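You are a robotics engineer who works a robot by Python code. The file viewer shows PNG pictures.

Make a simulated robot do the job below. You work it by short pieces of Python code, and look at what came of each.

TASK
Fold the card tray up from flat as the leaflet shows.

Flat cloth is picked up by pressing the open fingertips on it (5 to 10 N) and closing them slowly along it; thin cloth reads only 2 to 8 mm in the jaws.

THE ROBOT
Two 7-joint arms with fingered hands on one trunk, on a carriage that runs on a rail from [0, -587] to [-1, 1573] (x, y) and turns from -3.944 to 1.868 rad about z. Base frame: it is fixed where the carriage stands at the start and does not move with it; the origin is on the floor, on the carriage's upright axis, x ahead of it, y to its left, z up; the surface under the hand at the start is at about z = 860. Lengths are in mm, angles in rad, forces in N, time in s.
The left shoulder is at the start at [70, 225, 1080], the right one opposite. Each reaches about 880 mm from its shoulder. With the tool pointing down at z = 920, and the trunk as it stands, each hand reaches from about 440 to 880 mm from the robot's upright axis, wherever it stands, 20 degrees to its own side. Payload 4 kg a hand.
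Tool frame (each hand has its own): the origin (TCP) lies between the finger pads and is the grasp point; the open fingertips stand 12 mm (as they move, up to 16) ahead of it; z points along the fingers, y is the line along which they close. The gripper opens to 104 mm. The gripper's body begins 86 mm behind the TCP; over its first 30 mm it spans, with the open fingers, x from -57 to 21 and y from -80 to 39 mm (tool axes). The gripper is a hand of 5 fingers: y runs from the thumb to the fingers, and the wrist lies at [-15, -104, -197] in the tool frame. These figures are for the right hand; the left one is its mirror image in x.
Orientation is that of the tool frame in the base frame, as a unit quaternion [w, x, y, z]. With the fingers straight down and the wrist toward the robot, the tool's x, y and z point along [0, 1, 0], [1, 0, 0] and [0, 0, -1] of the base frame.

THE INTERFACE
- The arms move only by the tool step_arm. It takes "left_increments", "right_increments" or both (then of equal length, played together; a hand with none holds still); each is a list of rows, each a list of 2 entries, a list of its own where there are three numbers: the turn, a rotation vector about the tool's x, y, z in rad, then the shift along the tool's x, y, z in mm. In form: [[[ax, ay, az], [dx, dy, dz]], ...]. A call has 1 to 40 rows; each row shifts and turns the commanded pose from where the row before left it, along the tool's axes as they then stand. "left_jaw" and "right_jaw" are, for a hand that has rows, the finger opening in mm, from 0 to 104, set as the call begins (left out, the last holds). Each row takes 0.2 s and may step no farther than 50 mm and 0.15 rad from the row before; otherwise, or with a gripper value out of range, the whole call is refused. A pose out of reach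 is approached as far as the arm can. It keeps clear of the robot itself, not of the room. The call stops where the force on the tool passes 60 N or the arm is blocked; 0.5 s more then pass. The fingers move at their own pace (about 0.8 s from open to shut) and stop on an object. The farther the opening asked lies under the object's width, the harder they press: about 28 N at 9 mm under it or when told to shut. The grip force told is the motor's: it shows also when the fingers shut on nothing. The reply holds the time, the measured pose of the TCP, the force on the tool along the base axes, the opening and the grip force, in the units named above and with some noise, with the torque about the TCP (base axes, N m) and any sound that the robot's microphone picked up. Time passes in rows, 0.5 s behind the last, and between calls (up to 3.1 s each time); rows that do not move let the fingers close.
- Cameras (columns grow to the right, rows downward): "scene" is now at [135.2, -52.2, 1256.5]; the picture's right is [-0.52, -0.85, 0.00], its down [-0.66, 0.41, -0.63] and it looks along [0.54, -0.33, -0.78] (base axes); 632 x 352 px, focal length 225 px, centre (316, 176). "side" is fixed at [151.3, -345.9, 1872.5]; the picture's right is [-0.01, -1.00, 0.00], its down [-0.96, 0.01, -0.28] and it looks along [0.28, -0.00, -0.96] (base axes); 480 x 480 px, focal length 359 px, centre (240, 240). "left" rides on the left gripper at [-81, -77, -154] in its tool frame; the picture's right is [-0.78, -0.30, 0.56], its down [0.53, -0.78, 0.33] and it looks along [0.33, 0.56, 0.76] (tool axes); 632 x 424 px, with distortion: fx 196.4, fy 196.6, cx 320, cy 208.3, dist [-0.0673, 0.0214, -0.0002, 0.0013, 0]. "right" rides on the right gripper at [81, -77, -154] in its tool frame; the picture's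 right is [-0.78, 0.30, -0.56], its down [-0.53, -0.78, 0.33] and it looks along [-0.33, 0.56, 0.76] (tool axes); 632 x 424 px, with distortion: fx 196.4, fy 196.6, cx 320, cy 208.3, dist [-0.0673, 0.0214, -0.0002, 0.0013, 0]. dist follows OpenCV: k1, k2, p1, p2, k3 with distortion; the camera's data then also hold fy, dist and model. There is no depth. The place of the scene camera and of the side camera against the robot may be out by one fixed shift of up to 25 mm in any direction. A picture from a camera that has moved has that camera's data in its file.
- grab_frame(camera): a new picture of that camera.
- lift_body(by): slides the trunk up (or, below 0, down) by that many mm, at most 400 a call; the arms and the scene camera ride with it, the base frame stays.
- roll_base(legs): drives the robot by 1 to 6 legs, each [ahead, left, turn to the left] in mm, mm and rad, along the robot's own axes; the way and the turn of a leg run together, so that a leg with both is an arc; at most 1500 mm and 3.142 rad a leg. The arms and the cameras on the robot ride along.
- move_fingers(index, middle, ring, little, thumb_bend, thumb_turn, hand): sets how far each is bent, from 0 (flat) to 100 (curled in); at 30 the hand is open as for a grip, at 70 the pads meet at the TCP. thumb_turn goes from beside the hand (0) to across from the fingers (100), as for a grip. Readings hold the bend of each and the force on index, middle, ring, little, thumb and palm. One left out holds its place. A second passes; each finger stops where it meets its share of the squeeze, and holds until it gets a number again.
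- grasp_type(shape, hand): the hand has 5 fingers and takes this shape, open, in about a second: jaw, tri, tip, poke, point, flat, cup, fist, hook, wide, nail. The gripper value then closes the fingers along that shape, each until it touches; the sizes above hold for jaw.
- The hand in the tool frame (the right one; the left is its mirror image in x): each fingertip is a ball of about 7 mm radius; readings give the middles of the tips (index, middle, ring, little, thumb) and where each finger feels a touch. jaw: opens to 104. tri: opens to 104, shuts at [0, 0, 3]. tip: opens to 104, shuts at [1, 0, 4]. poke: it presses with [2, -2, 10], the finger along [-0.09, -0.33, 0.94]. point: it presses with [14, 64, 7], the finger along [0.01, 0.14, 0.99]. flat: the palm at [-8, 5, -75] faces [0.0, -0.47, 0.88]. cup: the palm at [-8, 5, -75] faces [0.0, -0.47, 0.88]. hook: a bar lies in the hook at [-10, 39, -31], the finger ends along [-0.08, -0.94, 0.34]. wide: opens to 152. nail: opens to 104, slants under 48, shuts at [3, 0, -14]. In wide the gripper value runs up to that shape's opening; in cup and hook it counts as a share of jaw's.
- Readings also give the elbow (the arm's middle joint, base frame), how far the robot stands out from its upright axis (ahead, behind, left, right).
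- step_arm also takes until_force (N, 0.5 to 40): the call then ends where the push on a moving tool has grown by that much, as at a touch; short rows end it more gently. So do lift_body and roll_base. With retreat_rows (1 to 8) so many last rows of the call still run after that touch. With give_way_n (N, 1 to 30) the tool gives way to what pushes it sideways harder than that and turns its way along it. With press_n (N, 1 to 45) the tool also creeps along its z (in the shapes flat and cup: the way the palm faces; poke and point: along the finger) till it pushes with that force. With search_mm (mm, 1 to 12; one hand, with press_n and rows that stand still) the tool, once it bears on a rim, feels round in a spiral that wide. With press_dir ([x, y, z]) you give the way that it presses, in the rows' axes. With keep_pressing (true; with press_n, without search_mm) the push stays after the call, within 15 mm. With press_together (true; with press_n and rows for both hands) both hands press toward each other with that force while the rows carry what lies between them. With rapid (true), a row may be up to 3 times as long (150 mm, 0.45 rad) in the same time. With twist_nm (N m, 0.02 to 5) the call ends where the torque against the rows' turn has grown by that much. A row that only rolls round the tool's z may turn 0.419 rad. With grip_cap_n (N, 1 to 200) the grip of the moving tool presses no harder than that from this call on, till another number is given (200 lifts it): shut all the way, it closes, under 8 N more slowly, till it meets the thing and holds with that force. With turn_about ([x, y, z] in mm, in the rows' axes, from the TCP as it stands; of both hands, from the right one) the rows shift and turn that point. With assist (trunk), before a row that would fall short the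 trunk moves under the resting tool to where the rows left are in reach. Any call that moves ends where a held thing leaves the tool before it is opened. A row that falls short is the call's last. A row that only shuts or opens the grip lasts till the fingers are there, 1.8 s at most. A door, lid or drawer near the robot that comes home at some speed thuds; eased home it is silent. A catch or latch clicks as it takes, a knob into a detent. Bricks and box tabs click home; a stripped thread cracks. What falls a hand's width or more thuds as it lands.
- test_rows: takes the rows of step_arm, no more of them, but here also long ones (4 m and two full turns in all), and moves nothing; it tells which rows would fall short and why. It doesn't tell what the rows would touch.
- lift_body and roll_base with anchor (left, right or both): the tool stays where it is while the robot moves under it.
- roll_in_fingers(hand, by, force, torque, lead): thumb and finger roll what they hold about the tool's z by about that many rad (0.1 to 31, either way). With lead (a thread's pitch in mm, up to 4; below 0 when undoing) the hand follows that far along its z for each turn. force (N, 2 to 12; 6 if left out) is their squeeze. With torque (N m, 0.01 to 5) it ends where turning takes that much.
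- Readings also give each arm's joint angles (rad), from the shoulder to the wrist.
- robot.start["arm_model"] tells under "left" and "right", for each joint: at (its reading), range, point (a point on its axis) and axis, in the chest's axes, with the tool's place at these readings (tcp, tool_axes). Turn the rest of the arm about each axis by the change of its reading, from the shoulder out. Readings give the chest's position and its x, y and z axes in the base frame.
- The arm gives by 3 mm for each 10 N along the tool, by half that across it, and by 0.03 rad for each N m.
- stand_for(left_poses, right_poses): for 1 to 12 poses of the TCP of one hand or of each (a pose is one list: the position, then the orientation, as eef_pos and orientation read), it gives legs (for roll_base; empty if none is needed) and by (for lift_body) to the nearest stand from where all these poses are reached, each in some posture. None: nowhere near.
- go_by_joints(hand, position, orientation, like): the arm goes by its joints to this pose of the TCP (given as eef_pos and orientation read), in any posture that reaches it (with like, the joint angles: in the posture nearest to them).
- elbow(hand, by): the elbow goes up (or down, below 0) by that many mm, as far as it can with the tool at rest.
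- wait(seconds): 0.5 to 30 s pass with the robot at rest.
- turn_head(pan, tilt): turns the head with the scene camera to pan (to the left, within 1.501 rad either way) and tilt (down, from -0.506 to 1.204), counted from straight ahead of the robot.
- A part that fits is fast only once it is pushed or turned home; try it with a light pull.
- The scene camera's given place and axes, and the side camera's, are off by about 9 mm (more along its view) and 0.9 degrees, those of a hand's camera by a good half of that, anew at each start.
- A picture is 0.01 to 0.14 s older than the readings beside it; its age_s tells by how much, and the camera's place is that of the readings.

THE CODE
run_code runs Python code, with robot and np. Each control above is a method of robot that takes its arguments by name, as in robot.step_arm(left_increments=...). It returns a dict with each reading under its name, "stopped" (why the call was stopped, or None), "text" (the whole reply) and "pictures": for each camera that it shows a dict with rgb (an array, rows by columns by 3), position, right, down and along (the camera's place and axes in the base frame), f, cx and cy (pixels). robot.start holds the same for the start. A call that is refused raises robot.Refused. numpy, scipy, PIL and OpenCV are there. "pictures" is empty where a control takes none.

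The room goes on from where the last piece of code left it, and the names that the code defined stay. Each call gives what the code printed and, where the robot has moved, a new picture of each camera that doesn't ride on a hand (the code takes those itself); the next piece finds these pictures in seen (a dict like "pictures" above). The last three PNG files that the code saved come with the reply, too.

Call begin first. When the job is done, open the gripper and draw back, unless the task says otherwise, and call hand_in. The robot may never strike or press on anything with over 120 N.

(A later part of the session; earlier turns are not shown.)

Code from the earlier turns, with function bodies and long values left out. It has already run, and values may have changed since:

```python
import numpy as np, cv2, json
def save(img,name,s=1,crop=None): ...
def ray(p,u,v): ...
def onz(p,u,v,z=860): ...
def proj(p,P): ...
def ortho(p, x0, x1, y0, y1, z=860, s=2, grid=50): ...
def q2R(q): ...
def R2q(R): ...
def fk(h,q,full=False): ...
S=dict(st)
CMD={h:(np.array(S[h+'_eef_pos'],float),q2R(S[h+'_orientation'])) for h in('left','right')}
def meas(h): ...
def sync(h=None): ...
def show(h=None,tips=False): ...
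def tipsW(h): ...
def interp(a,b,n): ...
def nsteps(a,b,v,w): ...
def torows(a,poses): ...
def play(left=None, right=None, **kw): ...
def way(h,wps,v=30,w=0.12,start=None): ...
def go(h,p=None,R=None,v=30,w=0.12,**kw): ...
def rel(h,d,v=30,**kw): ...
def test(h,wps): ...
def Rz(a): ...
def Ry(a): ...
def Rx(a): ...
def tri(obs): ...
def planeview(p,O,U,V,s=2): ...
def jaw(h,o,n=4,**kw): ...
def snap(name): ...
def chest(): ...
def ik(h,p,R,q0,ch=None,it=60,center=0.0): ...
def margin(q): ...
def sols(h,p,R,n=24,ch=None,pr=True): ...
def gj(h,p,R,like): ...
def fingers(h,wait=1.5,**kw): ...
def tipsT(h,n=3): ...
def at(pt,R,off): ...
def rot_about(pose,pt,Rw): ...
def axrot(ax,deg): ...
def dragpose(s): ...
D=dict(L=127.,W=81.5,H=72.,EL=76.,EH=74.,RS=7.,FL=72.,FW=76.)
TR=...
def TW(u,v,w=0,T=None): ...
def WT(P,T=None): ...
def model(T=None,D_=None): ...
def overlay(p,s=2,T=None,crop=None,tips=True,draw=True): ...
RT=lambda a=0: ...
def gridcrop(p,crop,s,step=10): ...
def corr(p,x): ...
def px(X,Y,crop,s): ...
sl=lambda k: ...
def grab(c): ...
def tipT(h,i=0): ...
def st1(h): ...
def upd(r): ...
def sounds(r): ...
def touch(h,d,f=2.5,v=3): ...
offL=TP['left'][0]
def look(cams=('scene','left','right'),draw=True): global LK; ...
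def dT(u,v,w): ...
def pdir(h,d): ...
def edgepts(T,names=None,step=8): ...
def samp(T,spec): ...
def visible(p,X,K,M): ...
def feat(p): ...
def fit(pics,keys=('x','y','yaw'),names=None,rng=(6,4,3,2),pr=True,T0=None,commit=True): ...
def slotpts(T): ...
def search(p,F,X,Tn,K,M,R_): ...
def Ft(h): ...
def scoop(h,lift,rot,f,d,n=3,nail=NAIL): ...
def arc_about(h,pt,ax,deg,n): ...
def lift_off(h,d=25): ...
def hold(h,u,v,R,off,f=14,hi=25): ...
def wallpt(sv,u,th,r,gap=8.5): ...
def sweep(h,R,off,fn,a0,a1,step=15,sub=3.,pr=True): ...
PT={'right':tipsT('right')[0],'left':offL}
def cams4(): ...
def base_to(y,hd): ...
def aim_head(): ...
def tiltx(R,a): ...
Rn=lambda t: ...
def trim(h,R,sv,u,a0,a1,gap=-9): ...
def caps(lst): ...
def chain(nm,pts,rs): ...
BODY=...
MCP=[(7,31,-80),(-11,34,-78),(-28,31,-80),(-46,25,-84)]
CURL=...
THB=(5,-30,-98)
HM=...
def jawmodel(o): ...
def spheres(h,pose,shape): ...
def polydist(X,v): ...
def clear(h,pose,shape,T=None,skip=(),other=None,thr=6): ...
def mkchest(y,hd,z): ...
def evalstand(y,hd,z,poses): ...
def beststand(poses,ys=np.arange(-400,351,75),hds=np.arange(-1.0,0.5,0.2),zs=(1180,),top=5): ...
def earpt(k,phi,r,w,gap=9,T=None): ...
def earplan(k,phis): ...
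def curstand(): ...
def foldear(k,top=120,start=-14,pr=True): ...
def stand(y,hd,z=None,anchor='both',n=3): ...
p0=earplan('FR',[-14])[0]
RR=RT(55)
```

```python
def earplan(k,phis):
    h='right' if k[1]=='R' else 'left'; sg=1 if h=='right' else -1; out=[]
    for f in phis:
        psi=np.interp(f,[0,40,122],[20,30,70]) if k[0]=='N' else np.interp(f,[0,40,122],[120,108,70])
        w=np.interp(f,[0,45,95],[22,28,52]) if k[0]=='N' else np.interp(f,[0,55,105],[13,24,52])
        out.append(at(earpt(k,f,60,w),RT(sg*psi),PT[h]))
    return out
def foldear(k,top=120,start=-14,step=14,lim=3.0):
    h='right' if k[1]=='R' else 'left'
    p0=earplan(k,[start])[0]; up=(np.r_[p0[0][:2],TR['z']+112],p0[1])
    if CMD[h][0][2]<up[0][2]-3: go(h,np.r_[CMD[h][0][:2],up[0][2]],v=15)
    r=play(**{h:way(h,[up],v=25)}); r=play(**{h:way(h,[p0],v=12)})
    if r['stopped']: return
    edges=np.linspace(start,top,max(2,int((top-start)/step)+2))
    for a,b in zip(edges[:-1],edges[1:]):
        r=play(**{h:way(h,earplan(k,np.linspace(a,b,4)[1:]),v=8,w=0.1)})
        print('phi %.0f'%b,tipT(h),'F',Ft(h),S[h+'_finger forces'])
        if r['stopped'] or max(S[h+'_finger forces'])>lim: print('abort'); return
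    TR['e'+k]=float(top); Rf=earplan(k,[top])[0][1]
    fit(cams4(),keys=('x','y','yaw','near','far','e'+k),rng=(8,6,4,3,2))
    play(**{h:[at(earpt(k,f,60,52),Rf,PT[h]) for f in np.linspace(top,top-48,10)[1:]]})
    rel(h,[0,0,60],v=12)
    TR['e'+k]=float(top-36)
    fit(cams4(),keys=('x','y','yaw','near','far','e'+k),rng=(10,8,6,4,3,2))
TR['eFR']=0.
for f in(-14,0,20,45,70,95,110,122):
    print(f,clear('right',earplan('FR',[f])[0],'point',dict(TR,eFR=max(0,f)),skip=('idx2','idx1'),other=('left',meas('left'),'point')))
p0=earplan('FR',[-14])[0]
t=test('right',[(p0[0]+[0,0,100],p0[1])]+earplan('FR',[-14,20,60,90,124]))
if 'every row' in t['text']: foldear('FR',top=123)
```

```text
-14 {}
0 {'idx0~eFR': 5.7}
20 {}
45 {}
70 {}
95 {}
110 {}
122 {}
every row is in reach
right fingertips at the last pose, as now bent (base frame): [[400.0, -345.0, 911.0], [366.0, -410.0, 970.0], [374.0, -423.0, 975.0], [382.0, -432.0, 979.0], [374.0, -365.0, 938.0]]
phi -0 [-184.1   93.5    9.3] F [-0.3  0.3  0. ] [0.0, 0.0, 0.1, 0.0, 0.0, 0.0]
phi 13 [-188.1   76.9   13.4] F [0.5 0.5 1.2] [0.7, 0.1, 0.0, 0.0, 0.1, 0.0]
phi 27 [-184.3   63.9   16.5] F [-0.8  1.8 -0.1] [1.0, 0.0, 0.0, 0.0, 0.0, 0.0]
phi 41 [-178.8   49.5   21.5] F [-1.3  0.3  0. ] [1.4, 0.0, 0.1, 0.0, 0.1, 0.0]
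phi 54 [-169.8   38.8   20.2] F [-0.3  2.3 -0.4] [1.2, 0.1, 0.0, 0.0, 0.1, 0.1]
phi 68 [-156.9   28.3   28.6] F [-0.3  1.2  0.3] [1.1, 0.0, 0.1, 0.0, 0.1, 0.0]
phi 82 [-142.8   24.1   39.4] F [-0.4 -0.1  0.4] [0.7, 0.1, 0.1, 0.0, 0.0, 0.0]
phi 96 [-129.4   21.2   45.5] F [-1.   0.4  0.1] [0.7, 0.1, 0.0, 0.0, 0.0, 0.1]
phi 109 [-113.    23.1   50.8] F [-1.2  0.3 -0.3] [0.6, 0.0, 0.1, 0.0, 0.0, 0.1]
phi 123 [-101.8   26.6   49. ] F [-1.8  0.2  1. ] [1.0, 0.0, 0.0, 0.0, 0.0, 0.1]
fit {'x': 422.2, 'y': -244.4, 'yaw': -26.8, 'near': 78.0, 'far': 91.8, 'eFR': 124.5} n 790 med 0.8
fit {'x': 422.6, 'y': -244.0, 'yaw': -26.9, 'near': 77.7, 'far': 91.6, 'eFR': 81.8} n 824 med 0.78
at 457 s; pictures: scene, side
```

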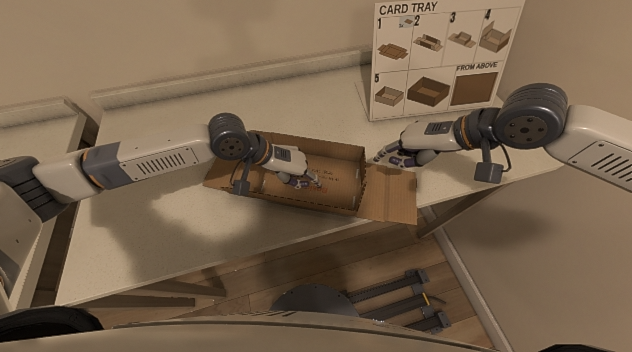

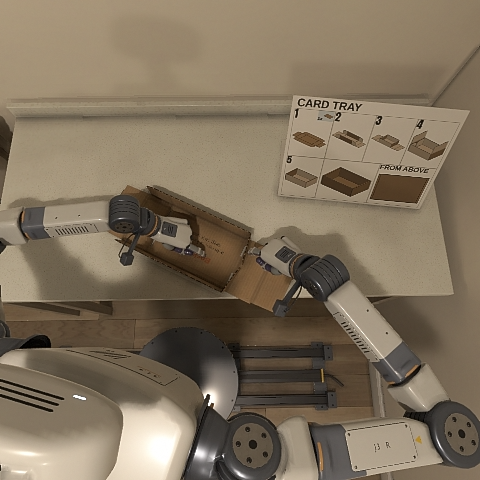

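```python
lift_off('left',30); rel('left',[0,0,110],v=20); rel('right',[0,0,40],v=20)
HOLD_R=at(TW(20,-25,7),RT(70),PT['right'])
print(clear('right',HOLD_R,'point',thr=15))
for k,T0 in(('NL',{}),('FL',{'eNL':84})):
    for f in(-14,0,20,45,70,95,110,122):
        c=clear('left',earplan(k,[f])[0],'point',dict(TR,**T0,**{'e'+k:max(0,f)}),skip=('idx2','idx1'),other=('right',HOLD_R,'point'))
        if c: print(k,f,c)
o=beststand({'left':earplan('NL',[-14,60,122])+earplan('FL',[122,60,-14]),'right':[HOLD_R]},ys=np.arange(-250,351,50),hds=np.arange(-0.9,0.11,0.15),zs=(1250,))
```

```text
{'idx2~base': -1.6, 'idx1~base': 13.4, 'idx2~table': 2.2}
NL 0 {'idx0~eNL': -0.1}
NL 20 {'idx0~eNL': 1.9}
NL 45 {'idx0~eNL': 4.8}
[(np.float64(0.2), 12, -250, -0.6, 1250), (np.float64(0.05), 26, -250, -0.75, 1250), (np.float64(-0.15), 46, -250, -0.9, 1250), (np.float64(-0.17), 7, -200, -0.9, 1250), (np.float64(-0.5), 6, -250, -0.45, 1250)]
at 462 s; pictures: scene, side
```

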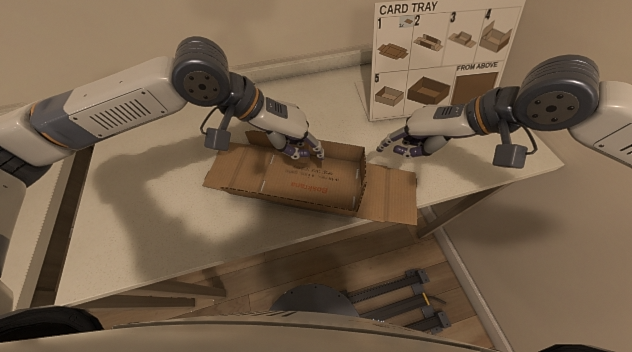

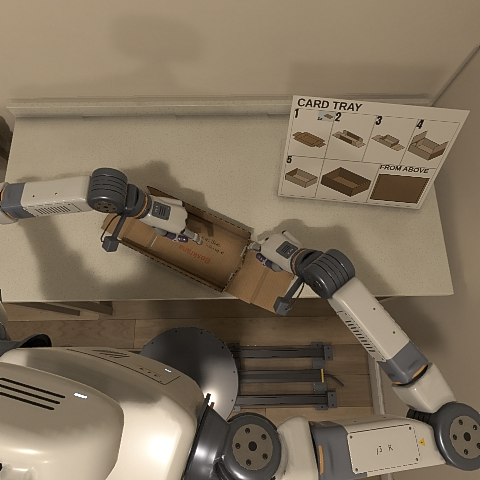

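```python
o=beststand({'left':earplan('NL',[-14,60,122]),'right':[HOLD_R]},ys=np.arange(-400,351,50),hds=np.arange(-0.9,0.31,0.15),zs=(1250,))
o=beststand({'left':earplan('FL',[122,60,-14]),'right':[HOLD_R]},ys=np.arange(-300,351,50),hds=np.arange(-1.2,0.11,0.15),zs=(1180,1250,))
print(evalstand(*curstand(),{'left':earplan('NL',[-14,60,122]),'right':[HOLD_R]}))
print(evalstand(*curstand(),{'left':earplan('FL',[122,60,-14]),'right':[HOLD_R]}))
```

```text
[(np.float64(0.34), 91, 250, -0.3, 1250), (np.float64(0.33), 98, 250, -0.45, 1250), (np.float64(0.32), 95, 200, -0.15, 1250), (np.float64(0.3), 97, 150, 0.0, 1250), (np.float64(0.24), 113, -400, -0.15, 1250)]
[(np.float64(0.31), 76, -250, -0.75, 1180), (np.float64(0.3), 76, -200, -0.9, 1250), (np.float64(0.2), 80, -250, -0.9, 1250), (np.float64(0.18), 79, -300, -0.75, 1180), (np.float64(0.17), 79, -200, -1.05, 1250)]
0.023241605721902037
0.22812720548642806
at 462 s; pictures: none, as the robot has not moved
```

```python
RLt=RT(-55)
go('left',*at(TW(110,30,130),RLt,offL)); 
go('right',*at(TW(20,-25,120),RT(70),PT['right'])); hold('right',20,-25,RT(70),PT['right'],12)
fit(cams4(),keys=('x','y','yaw','near','far','eNR','eFR'))
for t in(105,90,70): print(t,clear('left',at(wallpt(1,110,t,62,-9),RLt,offL),'point',dict(TR,far=min(t,92)),skip=('idx2','idx1'),other=('right',meas('right'),'point')))
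play(left=way('left',[at(wallpt(1,110,105,62,-9),RLt,offL)],v=12))
sweep('left',RLt,offL,lambda t:wallpt(1,110,t,62,-9),105,66,step=40)
sweep('left',RLt,offL,lambda t:wallpt(1,110,t,62,-9),66,100,step=40,pr=False)
rel('left',[0,0,55],v=12)
fit(cams4(),keys=('x','y','yaw','near','far','eNR','eFR'))
p0=earplan('FL',[-14])[0]
t=test('left',[(p0[0]+[0,0,100],p0[1])]+earplan('FL',[-14,20,60,90,124]))
if 'every row' in t['text']: foldear('FL',top=126)
```

```text
STOPPED stopped in row 8 (right hand): the force on the tool changed by as much as was asked; the commanded pose now lies on the row's line, as far along as the tool got
R idx [ 20.5 -25.9   7.7] thb [-10.6 -41.3  32.6] F(uvw) [-4.7 -1.2 11.2] ff [11.5, 0.0, 0.0, 0.0, 0.1, 0.0] touch [[15.6, 66.3, 4.4], None, None, None, None] err [0. 0. 0.]
fit {'x': 421.8, 'y': -242.7, 'yaw': -27.1, 'near': 78.6, 'far': 90.1, 'eNR': 81.9, 'eFR': 82.4} n 794 med 0.82
105 {}
90 {}
70 {}
a 66 tip [112.4  97.7  55.2] F [-0.5 -2.2  0. ] ff [2.0, 0.1, 0.0, 0.0, 0.0, 0.0] other [-2.6 -0.3 11.1]
fit {'x': 421.8, 'y': -243.3, 'yaw': -27.1, 'near': 78.5, 'far': 81.5, 'eNR': 83.1, 'eFR': 83.6} n 777 med 0.79
every row is in reach
left fingertips at the last pose, as now bent (base frame): [[500.0, -169.0, 908.0], [532.0, -104.0, 968.0], [547.0, -103.0, 973.0], [559.0, -105.0, 977.0], [500.0, -138.0, 936.0]]
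phi -1 [189.3  93.8  10.9] F [ 0.6  0.1 -0.2] [0.0, 0.0, 0.0, 0.1, 0.0, 0.1]
phi 11 [189.5  80.4  11.9] F [-0.2  0.   0.3] [0.5, 0.0, 0.0, 0.1, 0.0, 0.0]
phi 24 [187.4  68.7  14.1] F [-0.   0.8  0.1] [0.8, 0.2, 0.1, 0.1, 0.0, 0.0]
phi 37 [182.3  58.5  15.9] F [ 1.5  0.7 -0.7] [0.9, 0.1, 0.0, 0.0, 0.0, 0.0]
phi 50 [174.8  45.7  19.5] F [ 1.3  1.4 -0.4] [0.8, 0.0, 0.0, 0.0, 0.0, 0.0]
phi 62 [165.5  38.1  23.4] F [ 1.1 -0.  -0.9] [0.8, 0.0, 0.1, 0.0, 0.0, 0.0]
phi 75 [153.3  31.2  31.6] F [0.2 0.2 0.6] [0.9, 0.0, 0.0, 0.0, 0.0, 0.1]
phi 88 [139.7  29.3  36.9] F [0.7 0.2 0.7] [0.7, 0.0, 0.0, 0.0, 0.0, 0.1]
phi 101 [124.6  29.8  42.8] F [ 1.2  0.3 -0.2] [0.8, 0.1, 0.1, 0.1, 0.1, 0.1]
phi 113 [113.3  31.4  45.7] F [-0.4  0.6 -0.1] [0.6, 0.0, 0.1, 0.0, 0.1, 0.1]
phi 126 [102.   34.2  46.8] F [ 0.6 -1.2  0. ] [0.9, 0.0, 0.0, 0.1, 0.0, 0.1]
fit {'x': 422.4, 'y': -243.5, 'yaw': -27.2, 'near': 78.0, 'far': 86.6, 'eFL': 122.4} n 776 med 0.8
fit {'x': 421.8, 'y': -243.4, 'yaw': -27.2, 'near': 78.5, 'far': 87.3, 'eFL': 81.6} n 797 med 0.79
at 502 s; pictures: scene, side
```

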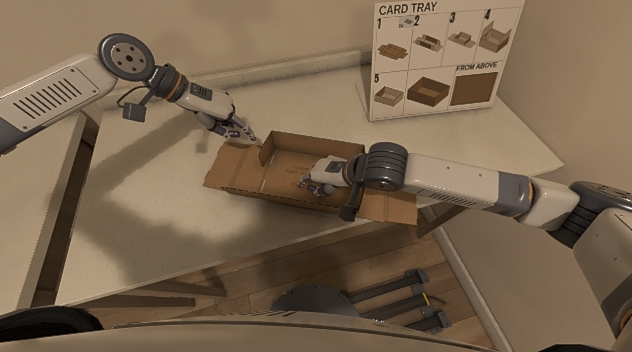

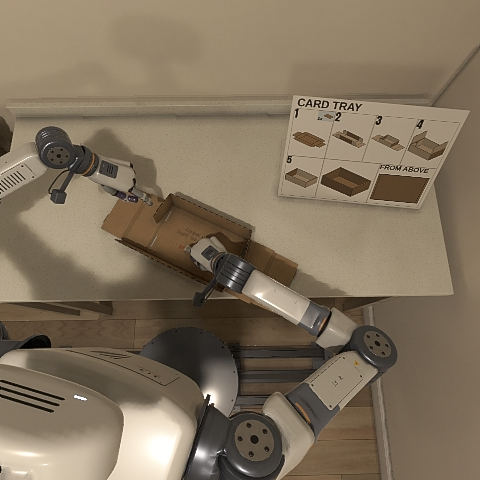

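```python
lift_off('right',30); rel('right',[0,0,110],v=20); go('left',*at(TW(180,-20,150),RT(-50),offL))
stand(170,-0.35); show()
go('right',*at(TW(20,-25,120),RT(70),PT['right'])); hold('right',20,-25,RT(70),PT['right'],12)
fit(cams4(),keys=('x','y','yaw','near','far','eNR','eFR','eFL'))
_ep=earplan
def earplan(k,phis):
    h='right' if k[1]=='R' else 'left'; sg=1 if h=='right' else -1; out=[]
    for f in phis:
        psi=np.interp(f,[0,40,122],[25,32,70]) if k[0]=='N' else np.interp(f,[0,40,122],[120,108,70])
        w=np.interp(f,[0,45,95],[28,30,52]) if k[0]=='N' else np.interp(f,[0,55,105],[13,24,52])
        out.append(at(earpt(k,f,58,w),RT(sg*psi),PT[h]))
    return out
p0=earplan('NL',[-14])[0]
t=test('left',[(p0[0]+[0,0,100],p0[1])]+earplan('NL',[-14,20,60,90,124]))
if 'every row' in t['text']: foldear('NL',top=124,step=20)
look(('side','left'))
```

```text
stand (167.2, -0.343, 1253.8) {'left': array([ 0.8, -2.5, -3.4]), 'right': array([ 2.9,  1.3, -7.5])}
left p [ 486.9  -13.  1008.3] err [-0.2 -0.2  0.3] rerr 0.000 F [0.6, 0.2, -1.1] M [-0.02, -0.01, -0.02] open 96.0 ff [0.0, 0.0, 0.1, 0.0, 0.0, 0.0] q [1.16, 0.49, -1.19, 1.83, 1.11, -1.23, 0.22]
right p [ 375.4 -264.6  999.4] err [-0.3 -0.1  0. ] rerr 0.000 F [-0.3, -0.3, -0.5] M [-0.01, 0.01, -0.02] open 0.1 ff [0.0, 0.1, 0.1, 0.0, 0.1, 0.1] q [1.02, 1.24, -1.09, 1.86, 1.74, -1.03, -0.6]
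STOPPED stopped in row 9 (right hand): the force on the tool changed by as much as was asked; the commanded pose now lies on the row's line, as far along as the tool got
R idx [ 19.8 -24.6   7.4] thb [-11.6 -39.2  33.5] F(uvw) [-1.6 -2.5 10.2] ff [11.5, 0.0, 0.0, 0.0, 0.0, 0.0] touch [[15.8, 66.2, 4.7], None, None, None, None] err [0. 0. 0.]
fit {'x': 422.0, 'y': -242.9, 'yaw': -26.7, 'near': 78.8, 'far': 85.5, 'eNR': 81.5, 'eFR': 83.0, 'eFL': 83.6} n 853 med 0.69
every row is in reach
left fingertips at the last pose, as now bent (base frame): [[432.0, -136.0, 916.0], [464.0, -69.0, 974.0], [480.0, -68.0, 979.0], [492.0, -70.0, 983.0], [432.0, -104.0, 943.0]]
phi 6 [184.1 -88.9  32.3] F [-0.2 -1.1 -0.4] [0.2, 0.0, 0.0, 0.0, 0.0, 0.0]
phi 25 [181.9 -70.5  33.3] F [ 0.3 -1.  -1. ] [1.1, 0.0, 0.0, 0.1, 0.0, 0.1]
phi 45 [172.1 -53.5  35. ] F [ 0.7 -0.4 -0.6] [1.0, 0.1, 0.0, 0.0, 0.0, 0.1]
phi 65 [158.8 -40.5  42.7] F [ 1.1 -0.5  0.2] [0.8, 0.0, 0.0, 0.0, 0.0, 0.0]
phi 85 [138.9 -33.1  50.5] F [ 1.5  0.5 -0.5] [0.7, 0.0, 0.1, 0.0, 0.0, 0.0]
phi 104 [120.8 -34.7  55. ] F [ 0.4 -0.5  0.5] [0.8, 0.0, 0.0, 0.0, 0.1, 0.0]
phi 124 [ 99.7 -36.6  54.6] F [0.8 0.4 0.4] [0.9, 0.0, 0.0, 0.1, 0.1, 0.1]
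fit {'x': 422.1, 'y': -243.7, 'yaw': -26.9, 'near': 80.5, 'far': 87.0, 'eNL': 126.5} n 754 med 0.73
fit {'x': 422.3, 'y': -243.3, 'yaw': -26.9, 'near': 79.8, 'far': 86.9, 'eNL': 85.1} n 797 med 0.76
at 539 s; pictures: scene, side, a.png, b.png
```

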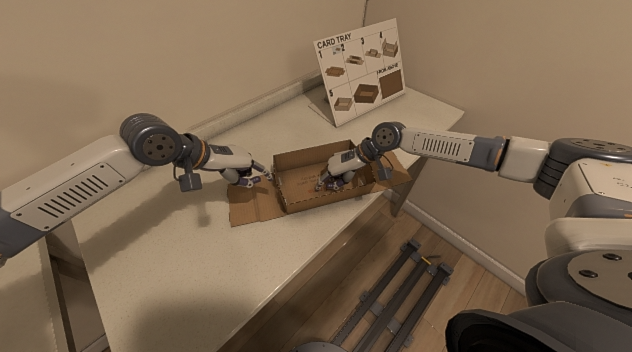

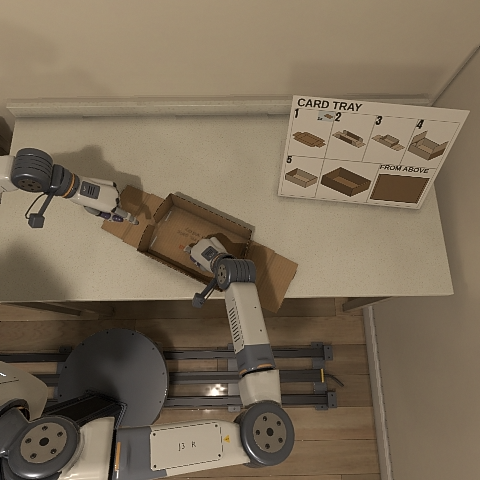

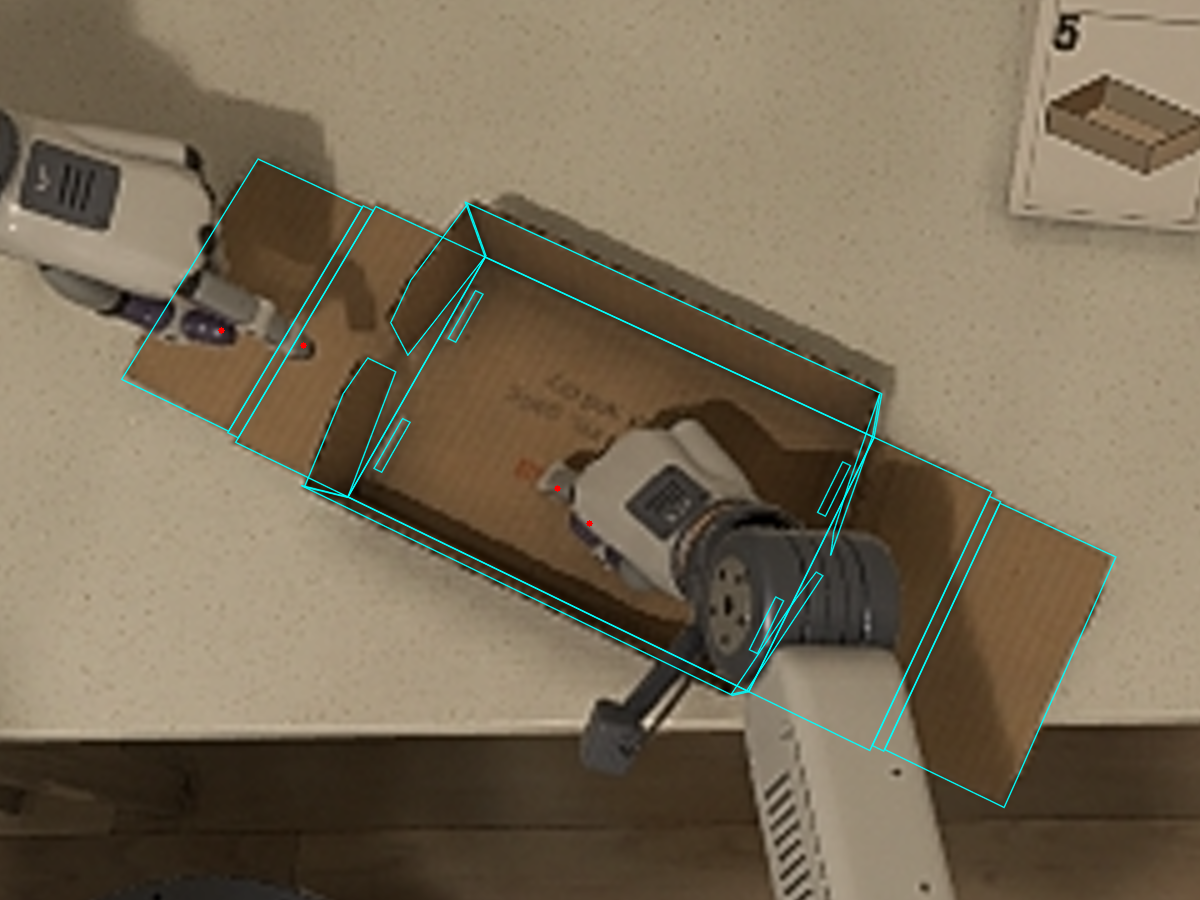

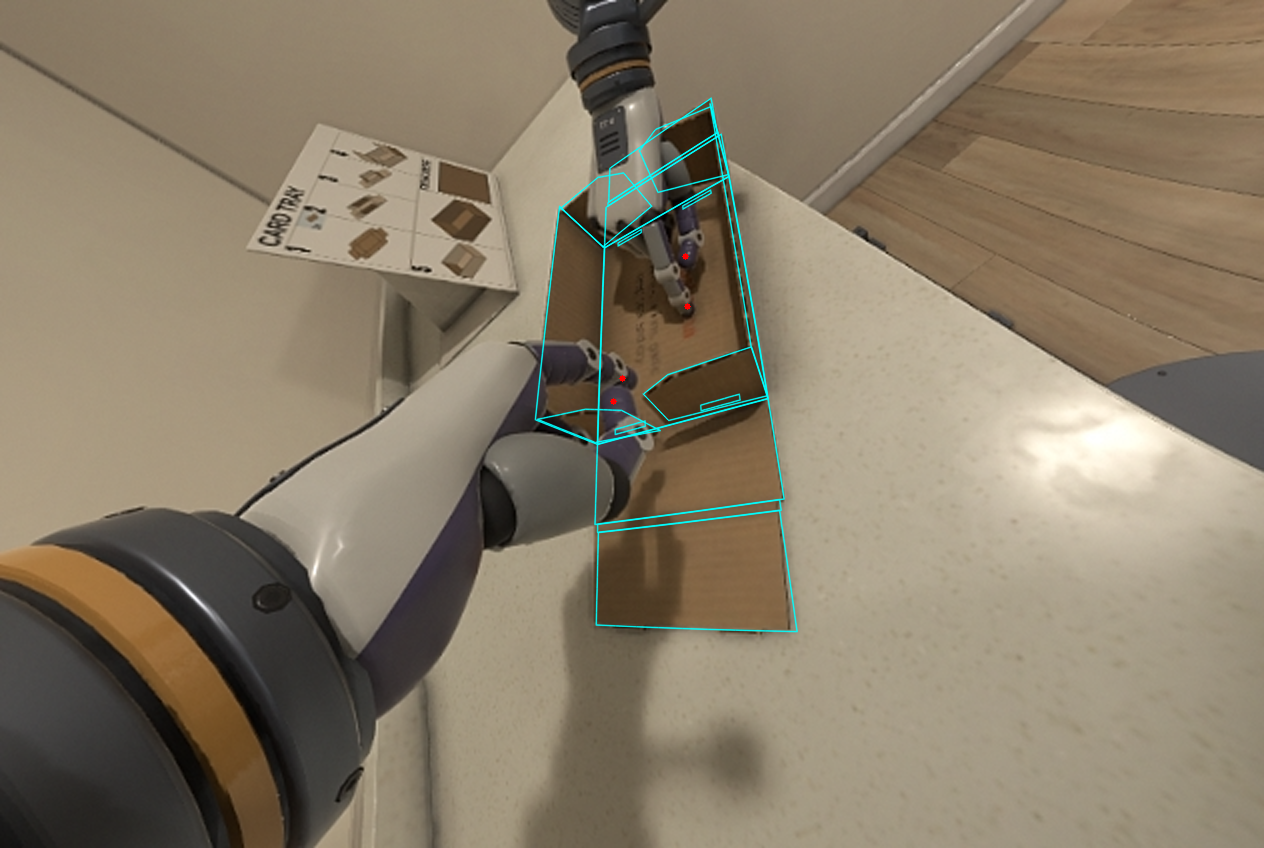

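```python
lift_off('right',30); rel('right',[0,0,100],v=20); go('left',*at(TW(280,-10,150),RT(-85),offL))
upd(robot.grasp_type(shape='jaw',hand='right')); upd(robot.grasp_type(shape='nail',hand='left'))
play(left=[CMD['left']]*10,right=[CMD['right']]*10,left_jaw=45,right_jaw=34)
TL=tipsT('left'); TRt=tipsT('right'); print(TL,TRt); offTL=TL[4]
fit(cams4(),keys=('x','y','yaw','near','far'))
RP=tiltx(RT(0),-(90-TR['near'])); PP=(wallpt(-1,-10,TR['near'],48,0),RP)
print(clear('right',PP,jawmodel(34),thr=12))
def endpt(su,v,al,r): return TW(su*(D['L']+r*np.cos(np.radians(al))),v,-1+r*np.sin(np.radians(al)))
RE=tiltx(RT(-90),-20)
for al,th,dl in((4,6,0),(30,24,20),(60,52,25),(98,90,25)):
    print(al,clear('left',at(endpt(1,-15,al,139),RE,offTL),'nail',dict(TR,endL=th,r1L=dl/2,r2L=dl/2),other=('right',PP,jawmodel(3)),thr=10))
test('right',[(PP[0]+[0,0,70],RP),PP])
test('left',[at(endpt(1,-15,15,185),RE,offTL)]+[at(endpt(1,-15,al,139),RE,offTL) for al in(4,30,60,98)])
```

```text
[[ -1.3  29.3 -13.9]
 [  8.8  -3.5 -47.5]
 [ 24.9  -7.2 -54.9]
 [ 36.4  -8.3 -61.6]
 [ -1.3 -30.  -14.8]] [[  5.4  24.7   4.6]
 [-11.   24.5   4.1]
 [-27.9  25.5  -0.3]
 [-42.1  27.5 -12.3]
 [  0.1 -24.    3.5]]
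fit {'x': 422.7, 'y': -243.5, 'yaw': -27.0, 'near': 79.4, 'far': 86.1} n 903 med 0.6
{}
4 {'thb2~r2L': -4.2, 'thb1~r2L': 1.5, 'thb2~table': 0.8, 'thb1~table': -0.2}
30 {'thb2~r2L': -2.3}
60 {'thb2~r2L': -2.3}
98 {'thb2~r2L': -3.1}
every row is in reach
right fingertips at the last pose, as now bent (base frame): [[362.0, -218.0, 900.0], [355.0, -233.0, 901.0], [348.0, -247.0, 905.0], [341.0, -260.0, 918.0], [317.0, -202.0, 893.0]]
every row is in reach
left fingertips at the last pose, as now bent (base frame): [[431.0, -191.0, 1020.0], [460.0, -157.0, 1040.0], [476.0, -159.0, 1046.0], [489.0, -162.0, 1052.0], [457.0, -140.0, 1001.0]]
at 553 s; pictures: scene, side
```

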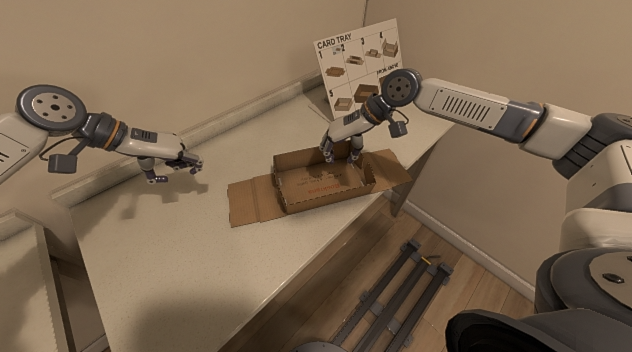

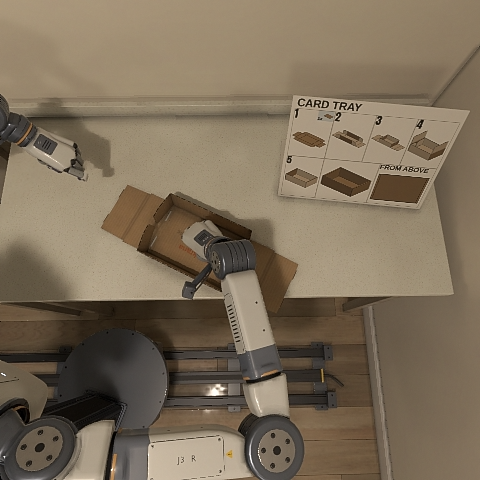

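```python
zt=PP[1][:,2]
play(right=way('right',[(PP[0]-zt*70,RP)],v=20)); r=go('right',*PP,v=6,until_force=3); st1('right')
jaw('right',0,8,grip_cap_n=16); st1('right'); print(S['right_opening'],S['right_grip_force'])
P_DOWN=CMD['right']
up=rot_about(P_DOWN,P_DOWN[0],axrot(dT(0,-1,0),3)); up=(up[0]+[0,0,30],up[1])
print(WT(P_DOWN[0]+up[1]@P_DOWN[1].T@dT(280,0,0)))
play(right=way('right',[up],v=3)); st1('right'); print(S['right_opening'])
go('left',*at(TW(320,-25,60),RE,offTL),v=20)
look(('left','scene'),draw=False)
```

```text
R idx [ -5.1 -64.3  38. ] thb [ -10.9 -112.3   30.6] F(uvw) [-0.1  0.   0.3] ff [0.0, 0.0, 0.0, 0.0, 0.1, 0.0] touch None err [ 0.1 -0.8 -7.9]
R idx [ -5.2 -85.1  35.6] thb [ -8.8 -99.   35.2] F(uvw) [ 0.3  0.1 -0.5] ff [6.7, 4.4, 1.1, 0.1, 12.1, 0.0] touch [[5.7, -2.7, 3.0], [-11.2, -2.9, 4.0], [-26.3, -4.0, -1.1], None, [-0.7, -4.4, 1.4]] err [ 0.5 -0.9 -8.4]
1.6 16.2
[269.6 -89.8  31.5]
R idx [ -2.4 -86.2  66.5] thb [ -8.8 -99.5  65.9] F(uvw) [-0.3 -0.5 -0.4] ff [8.6, 3.6, 0.9, 0.1, 13.2, 0.0] touch [[8.2, -1.1, 2.5], [-9.4, -3.8, 2.5], [-25.7, -3.8, -0.9], None, [1.1, -5.1, 2.6]] err [ 0.2  0.8 -7. ]
1.0
at 567 s; pictures: scene, side, a.png, b.png
```

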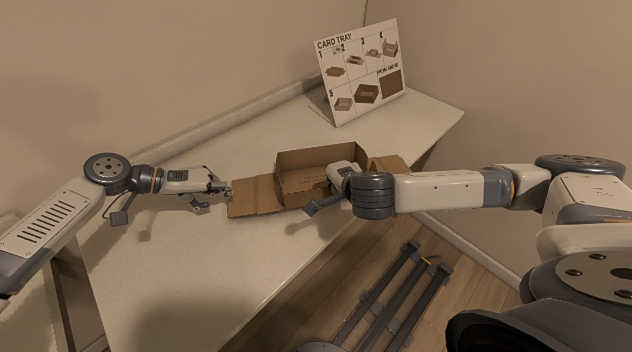

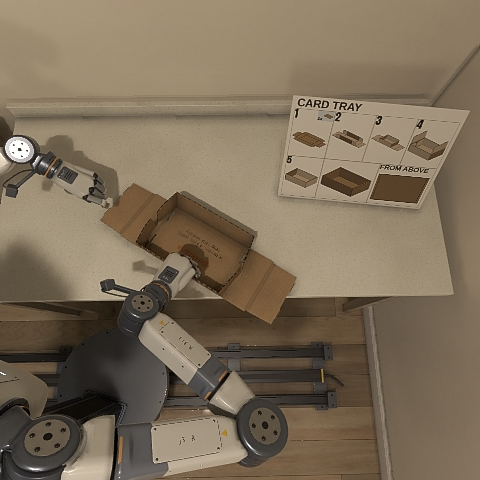

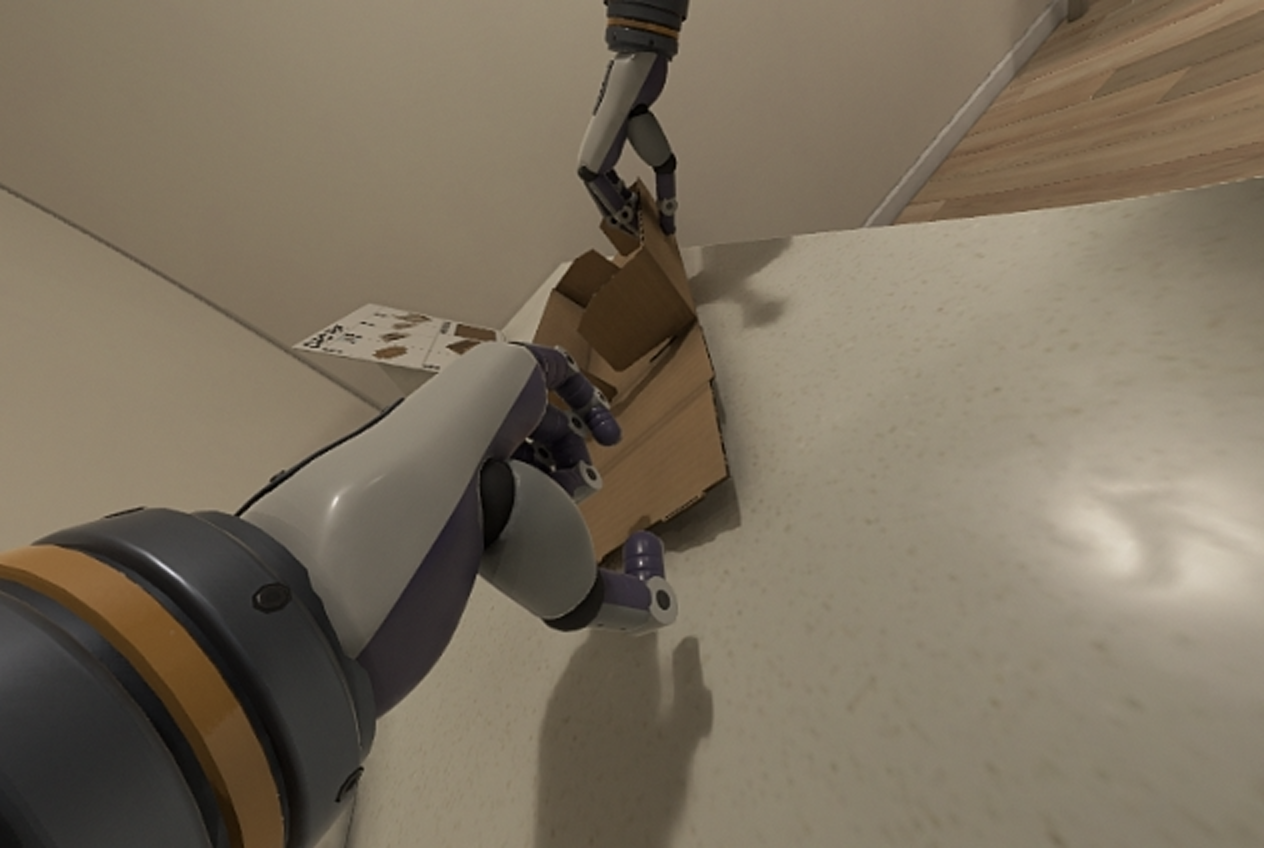

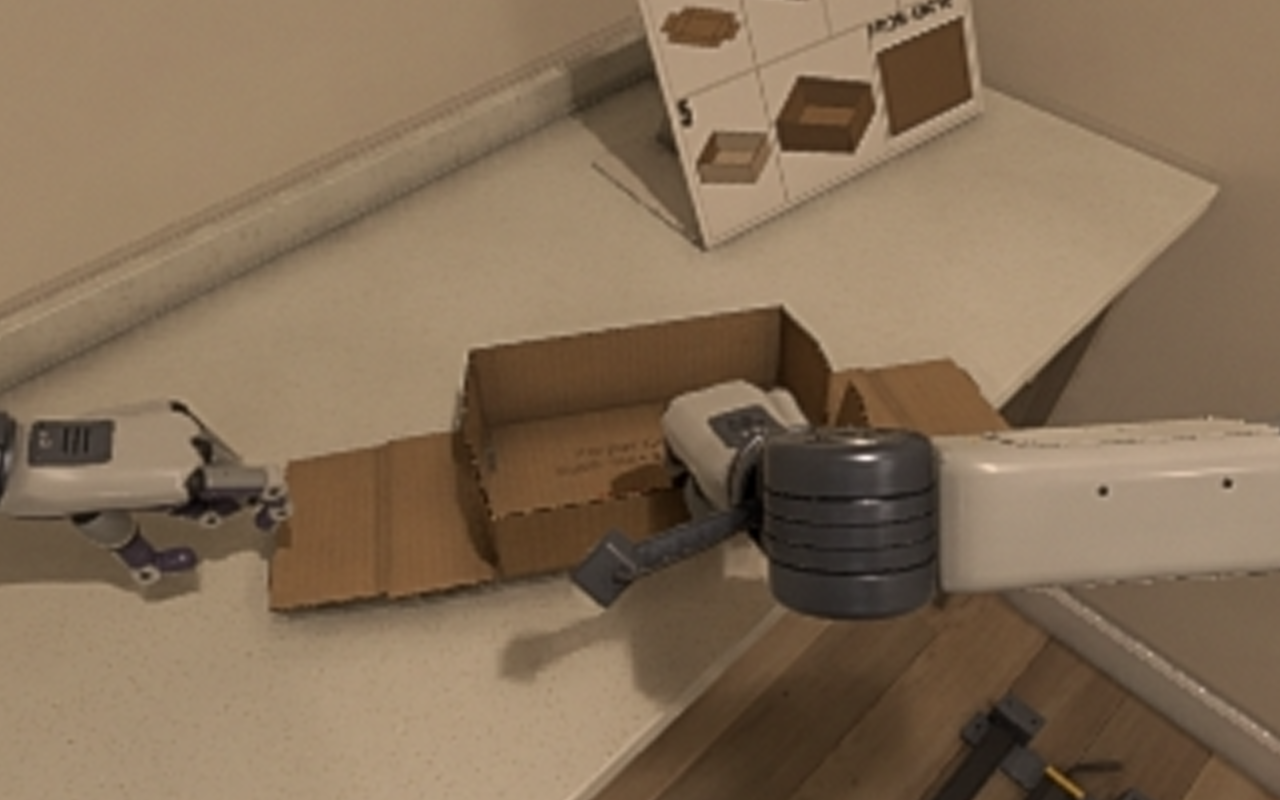

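```python
def TRot(T): return Rz(T['yaw'])@Rx(T.get('pit',0))@Ry(T.get('rol',0))
def TW(u,v,w=0,T=None):
    T=T or TR; return np.array([T['x'],T['y'],T['z']])+TRot(T)@np.array([v,u,w],float)
_model=model
def model(T=None,D_=None):
    T=T or TR; Z=dict(T,x=0.,y=0.,z=0.,yaw=0.,pit=0.,rol=0.); global TW
    keep=TW; TW=lambda u,v,w=0,T=None:np.array([v,u,w],float)
    try: M=_model(Z,D_)
    finally: TW=keep
    R=TRot(T); o=np.array([T['x'],T['y'],T['z']]); return {k:v@R.T+o for k,v in M.items()}
TR.update(pit=0.,rol=0.)
up2=rot_about(CMD['right'],CMD['right'][0],axrot(dT(0,1,0),6))
play(right=way('right',[up2],v=3,w=0.02)); st1('right')
T1=fit(cams4(),keys=('x','y','z','yaw','pit','rol','near','endL','endR'),rng=(12,10,8,6,4,3,2),T0=dict(TR,z=876.,pit=3.,rol=8.,yaw=-31.,near=72.),commit=False)
print(model(T1)['r2L'])
LK['left']=grab('left'); save(overlay(LK['left'],2,T=T1),'a.png')
```

```text
R idx [ -6.2 -85.7  65.6] thb [ -9.3 -98.4  64. ] F(uvw) [ 0.2 -0.1 -0.5] ff [8.0, 4.8, 0.5, 0.1, 12.8, 0.1] touch [[4.4, -1.4, 2.0], [-9.6, -3.1, 2.4], [-25.9, -5.2, -0.4], None, [-0.2, -4.8, 2.5]] err [ 0.7  0.6 -8.1]
fit {'x': 408.5, 'y': -244.9, 'z': 874.7, 'yaw': -33.6, 'pit': 0.1, 'rol': 10.4, 'near': 78.9, 'endL': 0.8, 'endR': 0.6} n 771 med 0.55
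[[ 587.  -113.8  862.3]
 [ 626.8  -54.2  863.4]
 [ 500.7   29.7  891.1]
 [ 460.8  -29.9  890. ]]
at 568 s; pictures: scene, side, a.png
```

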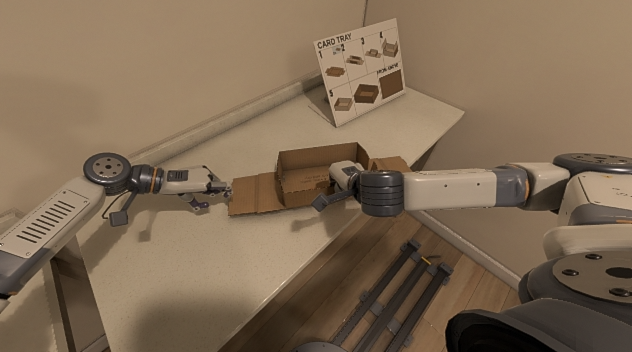

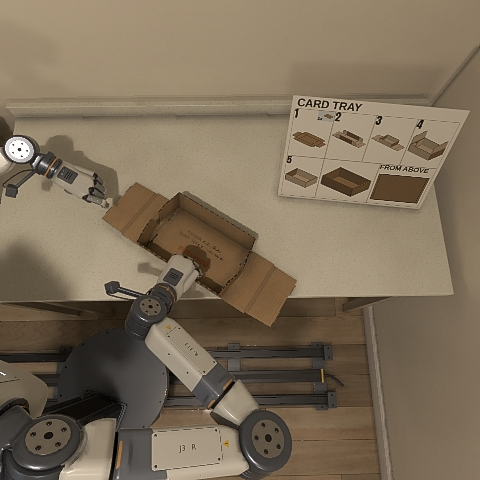

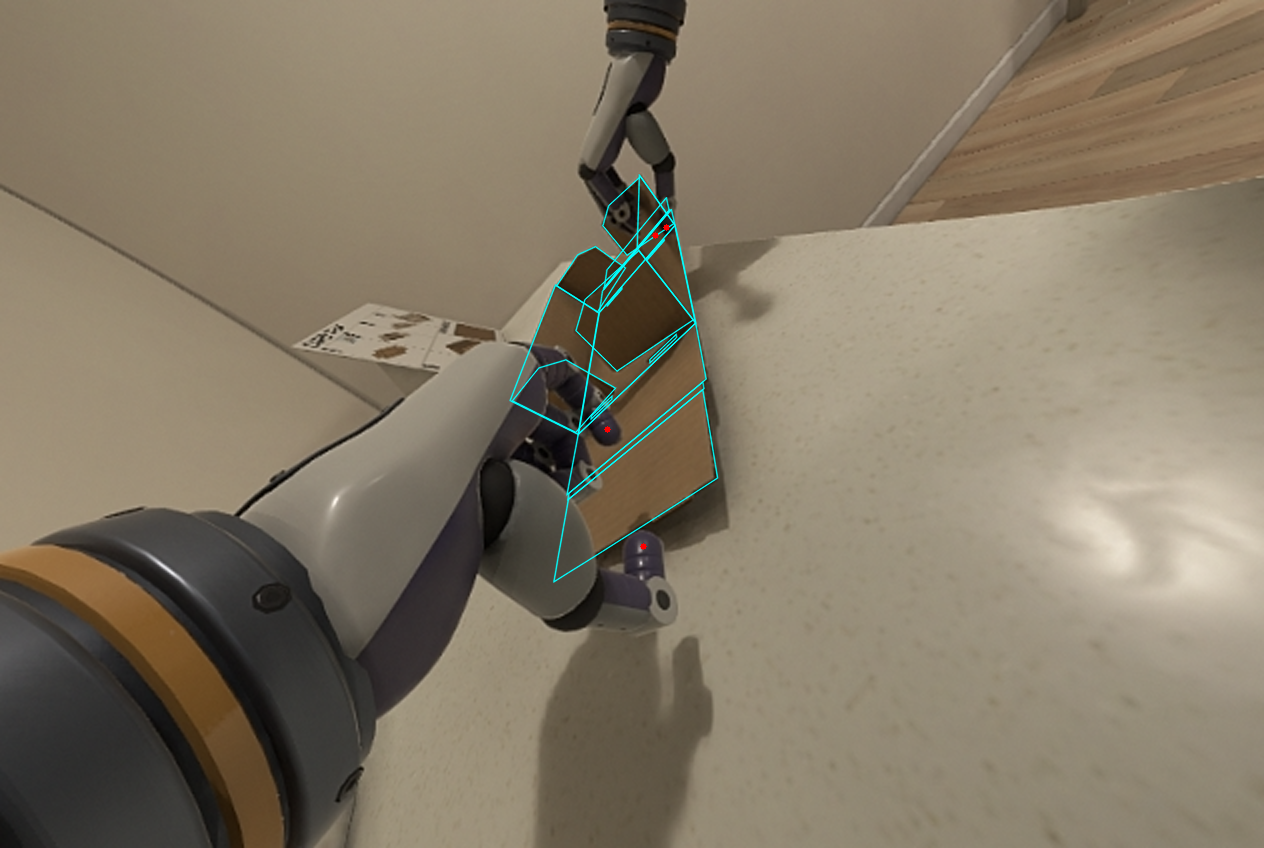

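```python
def fixcmd(h,n=2):
    P=[]
    for i in range(n): upd(robot.wait(seconds=0.5)); P.append(meas(h)[0])
    CMD[h]=(np.mean(P,0),CMD[h][1])
fixcmd('right'); fixcmd('left')
p,R=CMD['right']; c=np.array([T1['x'],T1['y'],0]); Rw=Rz(6.5)
sh=np.array([423,-245,0])-(p+Rw@(c-p)); sh[2]=12; print(sh)
play(right=way('right',[(p+sh,Rw@R)],v=2.5,w=0.015)); st1('right')
T1=fit(cams4(),keys=('x','y','z','yaw','pit','rol','near','endL','endR'),rng=(12,10,8,6,4,3,2),T0=dict(T1,x=421.,z=881.,rol=14.,yaw=-28.),commit=False)
print(model(T1)['r2L'])
LK['left']=grab('left'); save(overlay(LK['left'],2,T=T1),'a.png')
```

```text
[11.2 -8.2 12. ]
R idx [ -8.1 -70.9  78.1] thb [-13.4 -82.9  76.7] F(uvw) [-0.5 -0.1 -1.3] ff [9.5, 3.3, 0.8, 0.0, 13.6, 0.1] touch [[4.6, -0.5, 2.9], [-10.1, -4.4, 3.1], [-26.2, -6.1, -0.4], None, [-0.1, -4.9, 2.7]] err [ 1.1 -1.4  0.8]
fit {'x': 418.6, 'y': -247.7, 'z': 880.4, 'yaw': -30.9, 'pit': 0.1, 'rol': 14.6, 'near': 78.5, 'endL': 0.5, 'endR': 0.9} n 731 med 0.58
[[ 589.5 -107.5  862.2]
 [ 626.4  -46.   862.9]
 [ 498.4   30.4  901.6]
 [ 461.5  -31.1  900.9]]
at 573 s; pictures: scene, side, a.png
```

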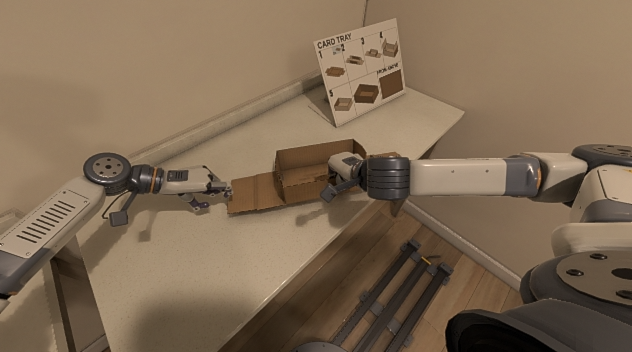

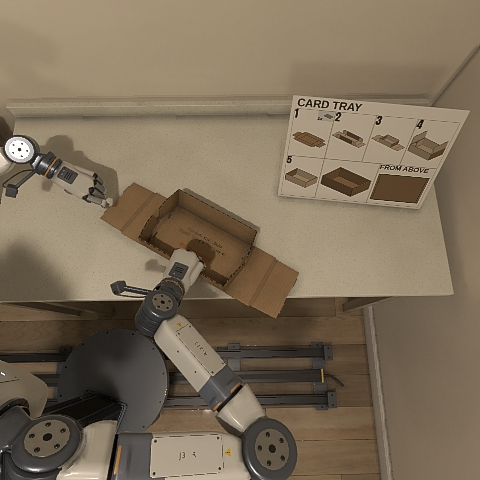

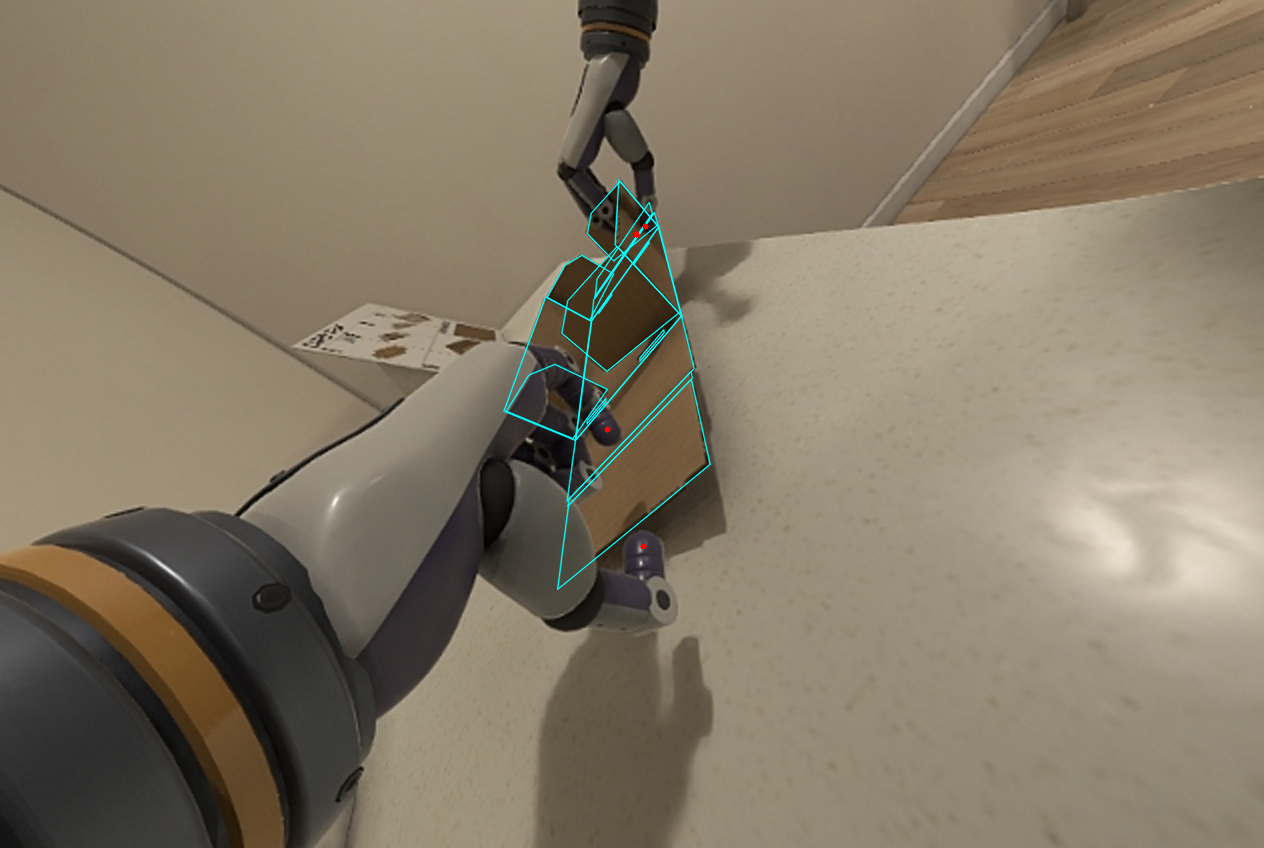

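```python
fingers('left',index=0,wait=2); TL=tipsT('left',2); print(TL); offTL=TL[4]
HM['thumbhook']=caps(BODY+CURL+chain('idx',[MCP[0],(9,64,-52),(11,83,-37),(12,97,-24)],[9,8.5,7.5])+chain('thb',[THB,(1,-45,-56),(1,-54,-22),(1,-30,-14.5)],[16,10,9]))
TR.update(x=T1['x']-2,y=T1['y']+1.5,yaw=T1['yaw'],near=78.5)
RE=tiltx(RT(-90),-22)
a=at(TW(305,-48,13),RE,offTL); b=at(TW(268,-48,13),RE,offTL)
for ps in(a,b): print(clear('left',ps,'thumbhook',T1,thr=10))
go('left',a[0]+[0,0,30],RE,v=15); fixcmd('left'); go('left',*a,v=5); st1('left')
r=go('left',*b,v=4,until_force=2.5); st1('left')
LK['left']=grab('left'); save(overlay(LK['left'],2,T=T1,crop=(200,100,450,400)),'a.png')
```

```text
[[-12.6  97.  -26. ]
 [  8.8  -3.5 -47.5]
 [ 24.9  -7.2 -54.9]
 [ 36.4  -8.3 -61.6]
 [ -1.3 -30.  -14.8]]
{'mid2~r2L': 2.2, 'mid1~r2L': 0.7, 'thb2~table': 4.2, 'thb1~table': 3.2}
{'thb1~r2L': 5.2, 'ring1~r2L': 8.7, 'thb0~r2L': 3.7, 'mid2~r2L': 2.3, 'mid1~r2L': 0.8, 'thb2~table': 4.2, 'thb1~table': 3.2}
L idx [190.4 -58.9  69.6] thb [304.2 -47.9  12.6] F(uvw) [-0.9  0.9 -0.2] ff [0.1, 0.0, 0.0, 0.0, 0.1, 0.1] touch None err [-0.3 -0.8 -0.3]
L idx [153.9 -58.6  69.3] thb [267.6 -47.4  12.3] F(uvw) [-0.5 -0.9  0.1] ff [0.1, 0.1, 0.0, 0.1, 0.0, 0.1] touch None err [ 0.3 -0.6 -0.6]
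at 583 s; pictures: scene, side, a.png
```

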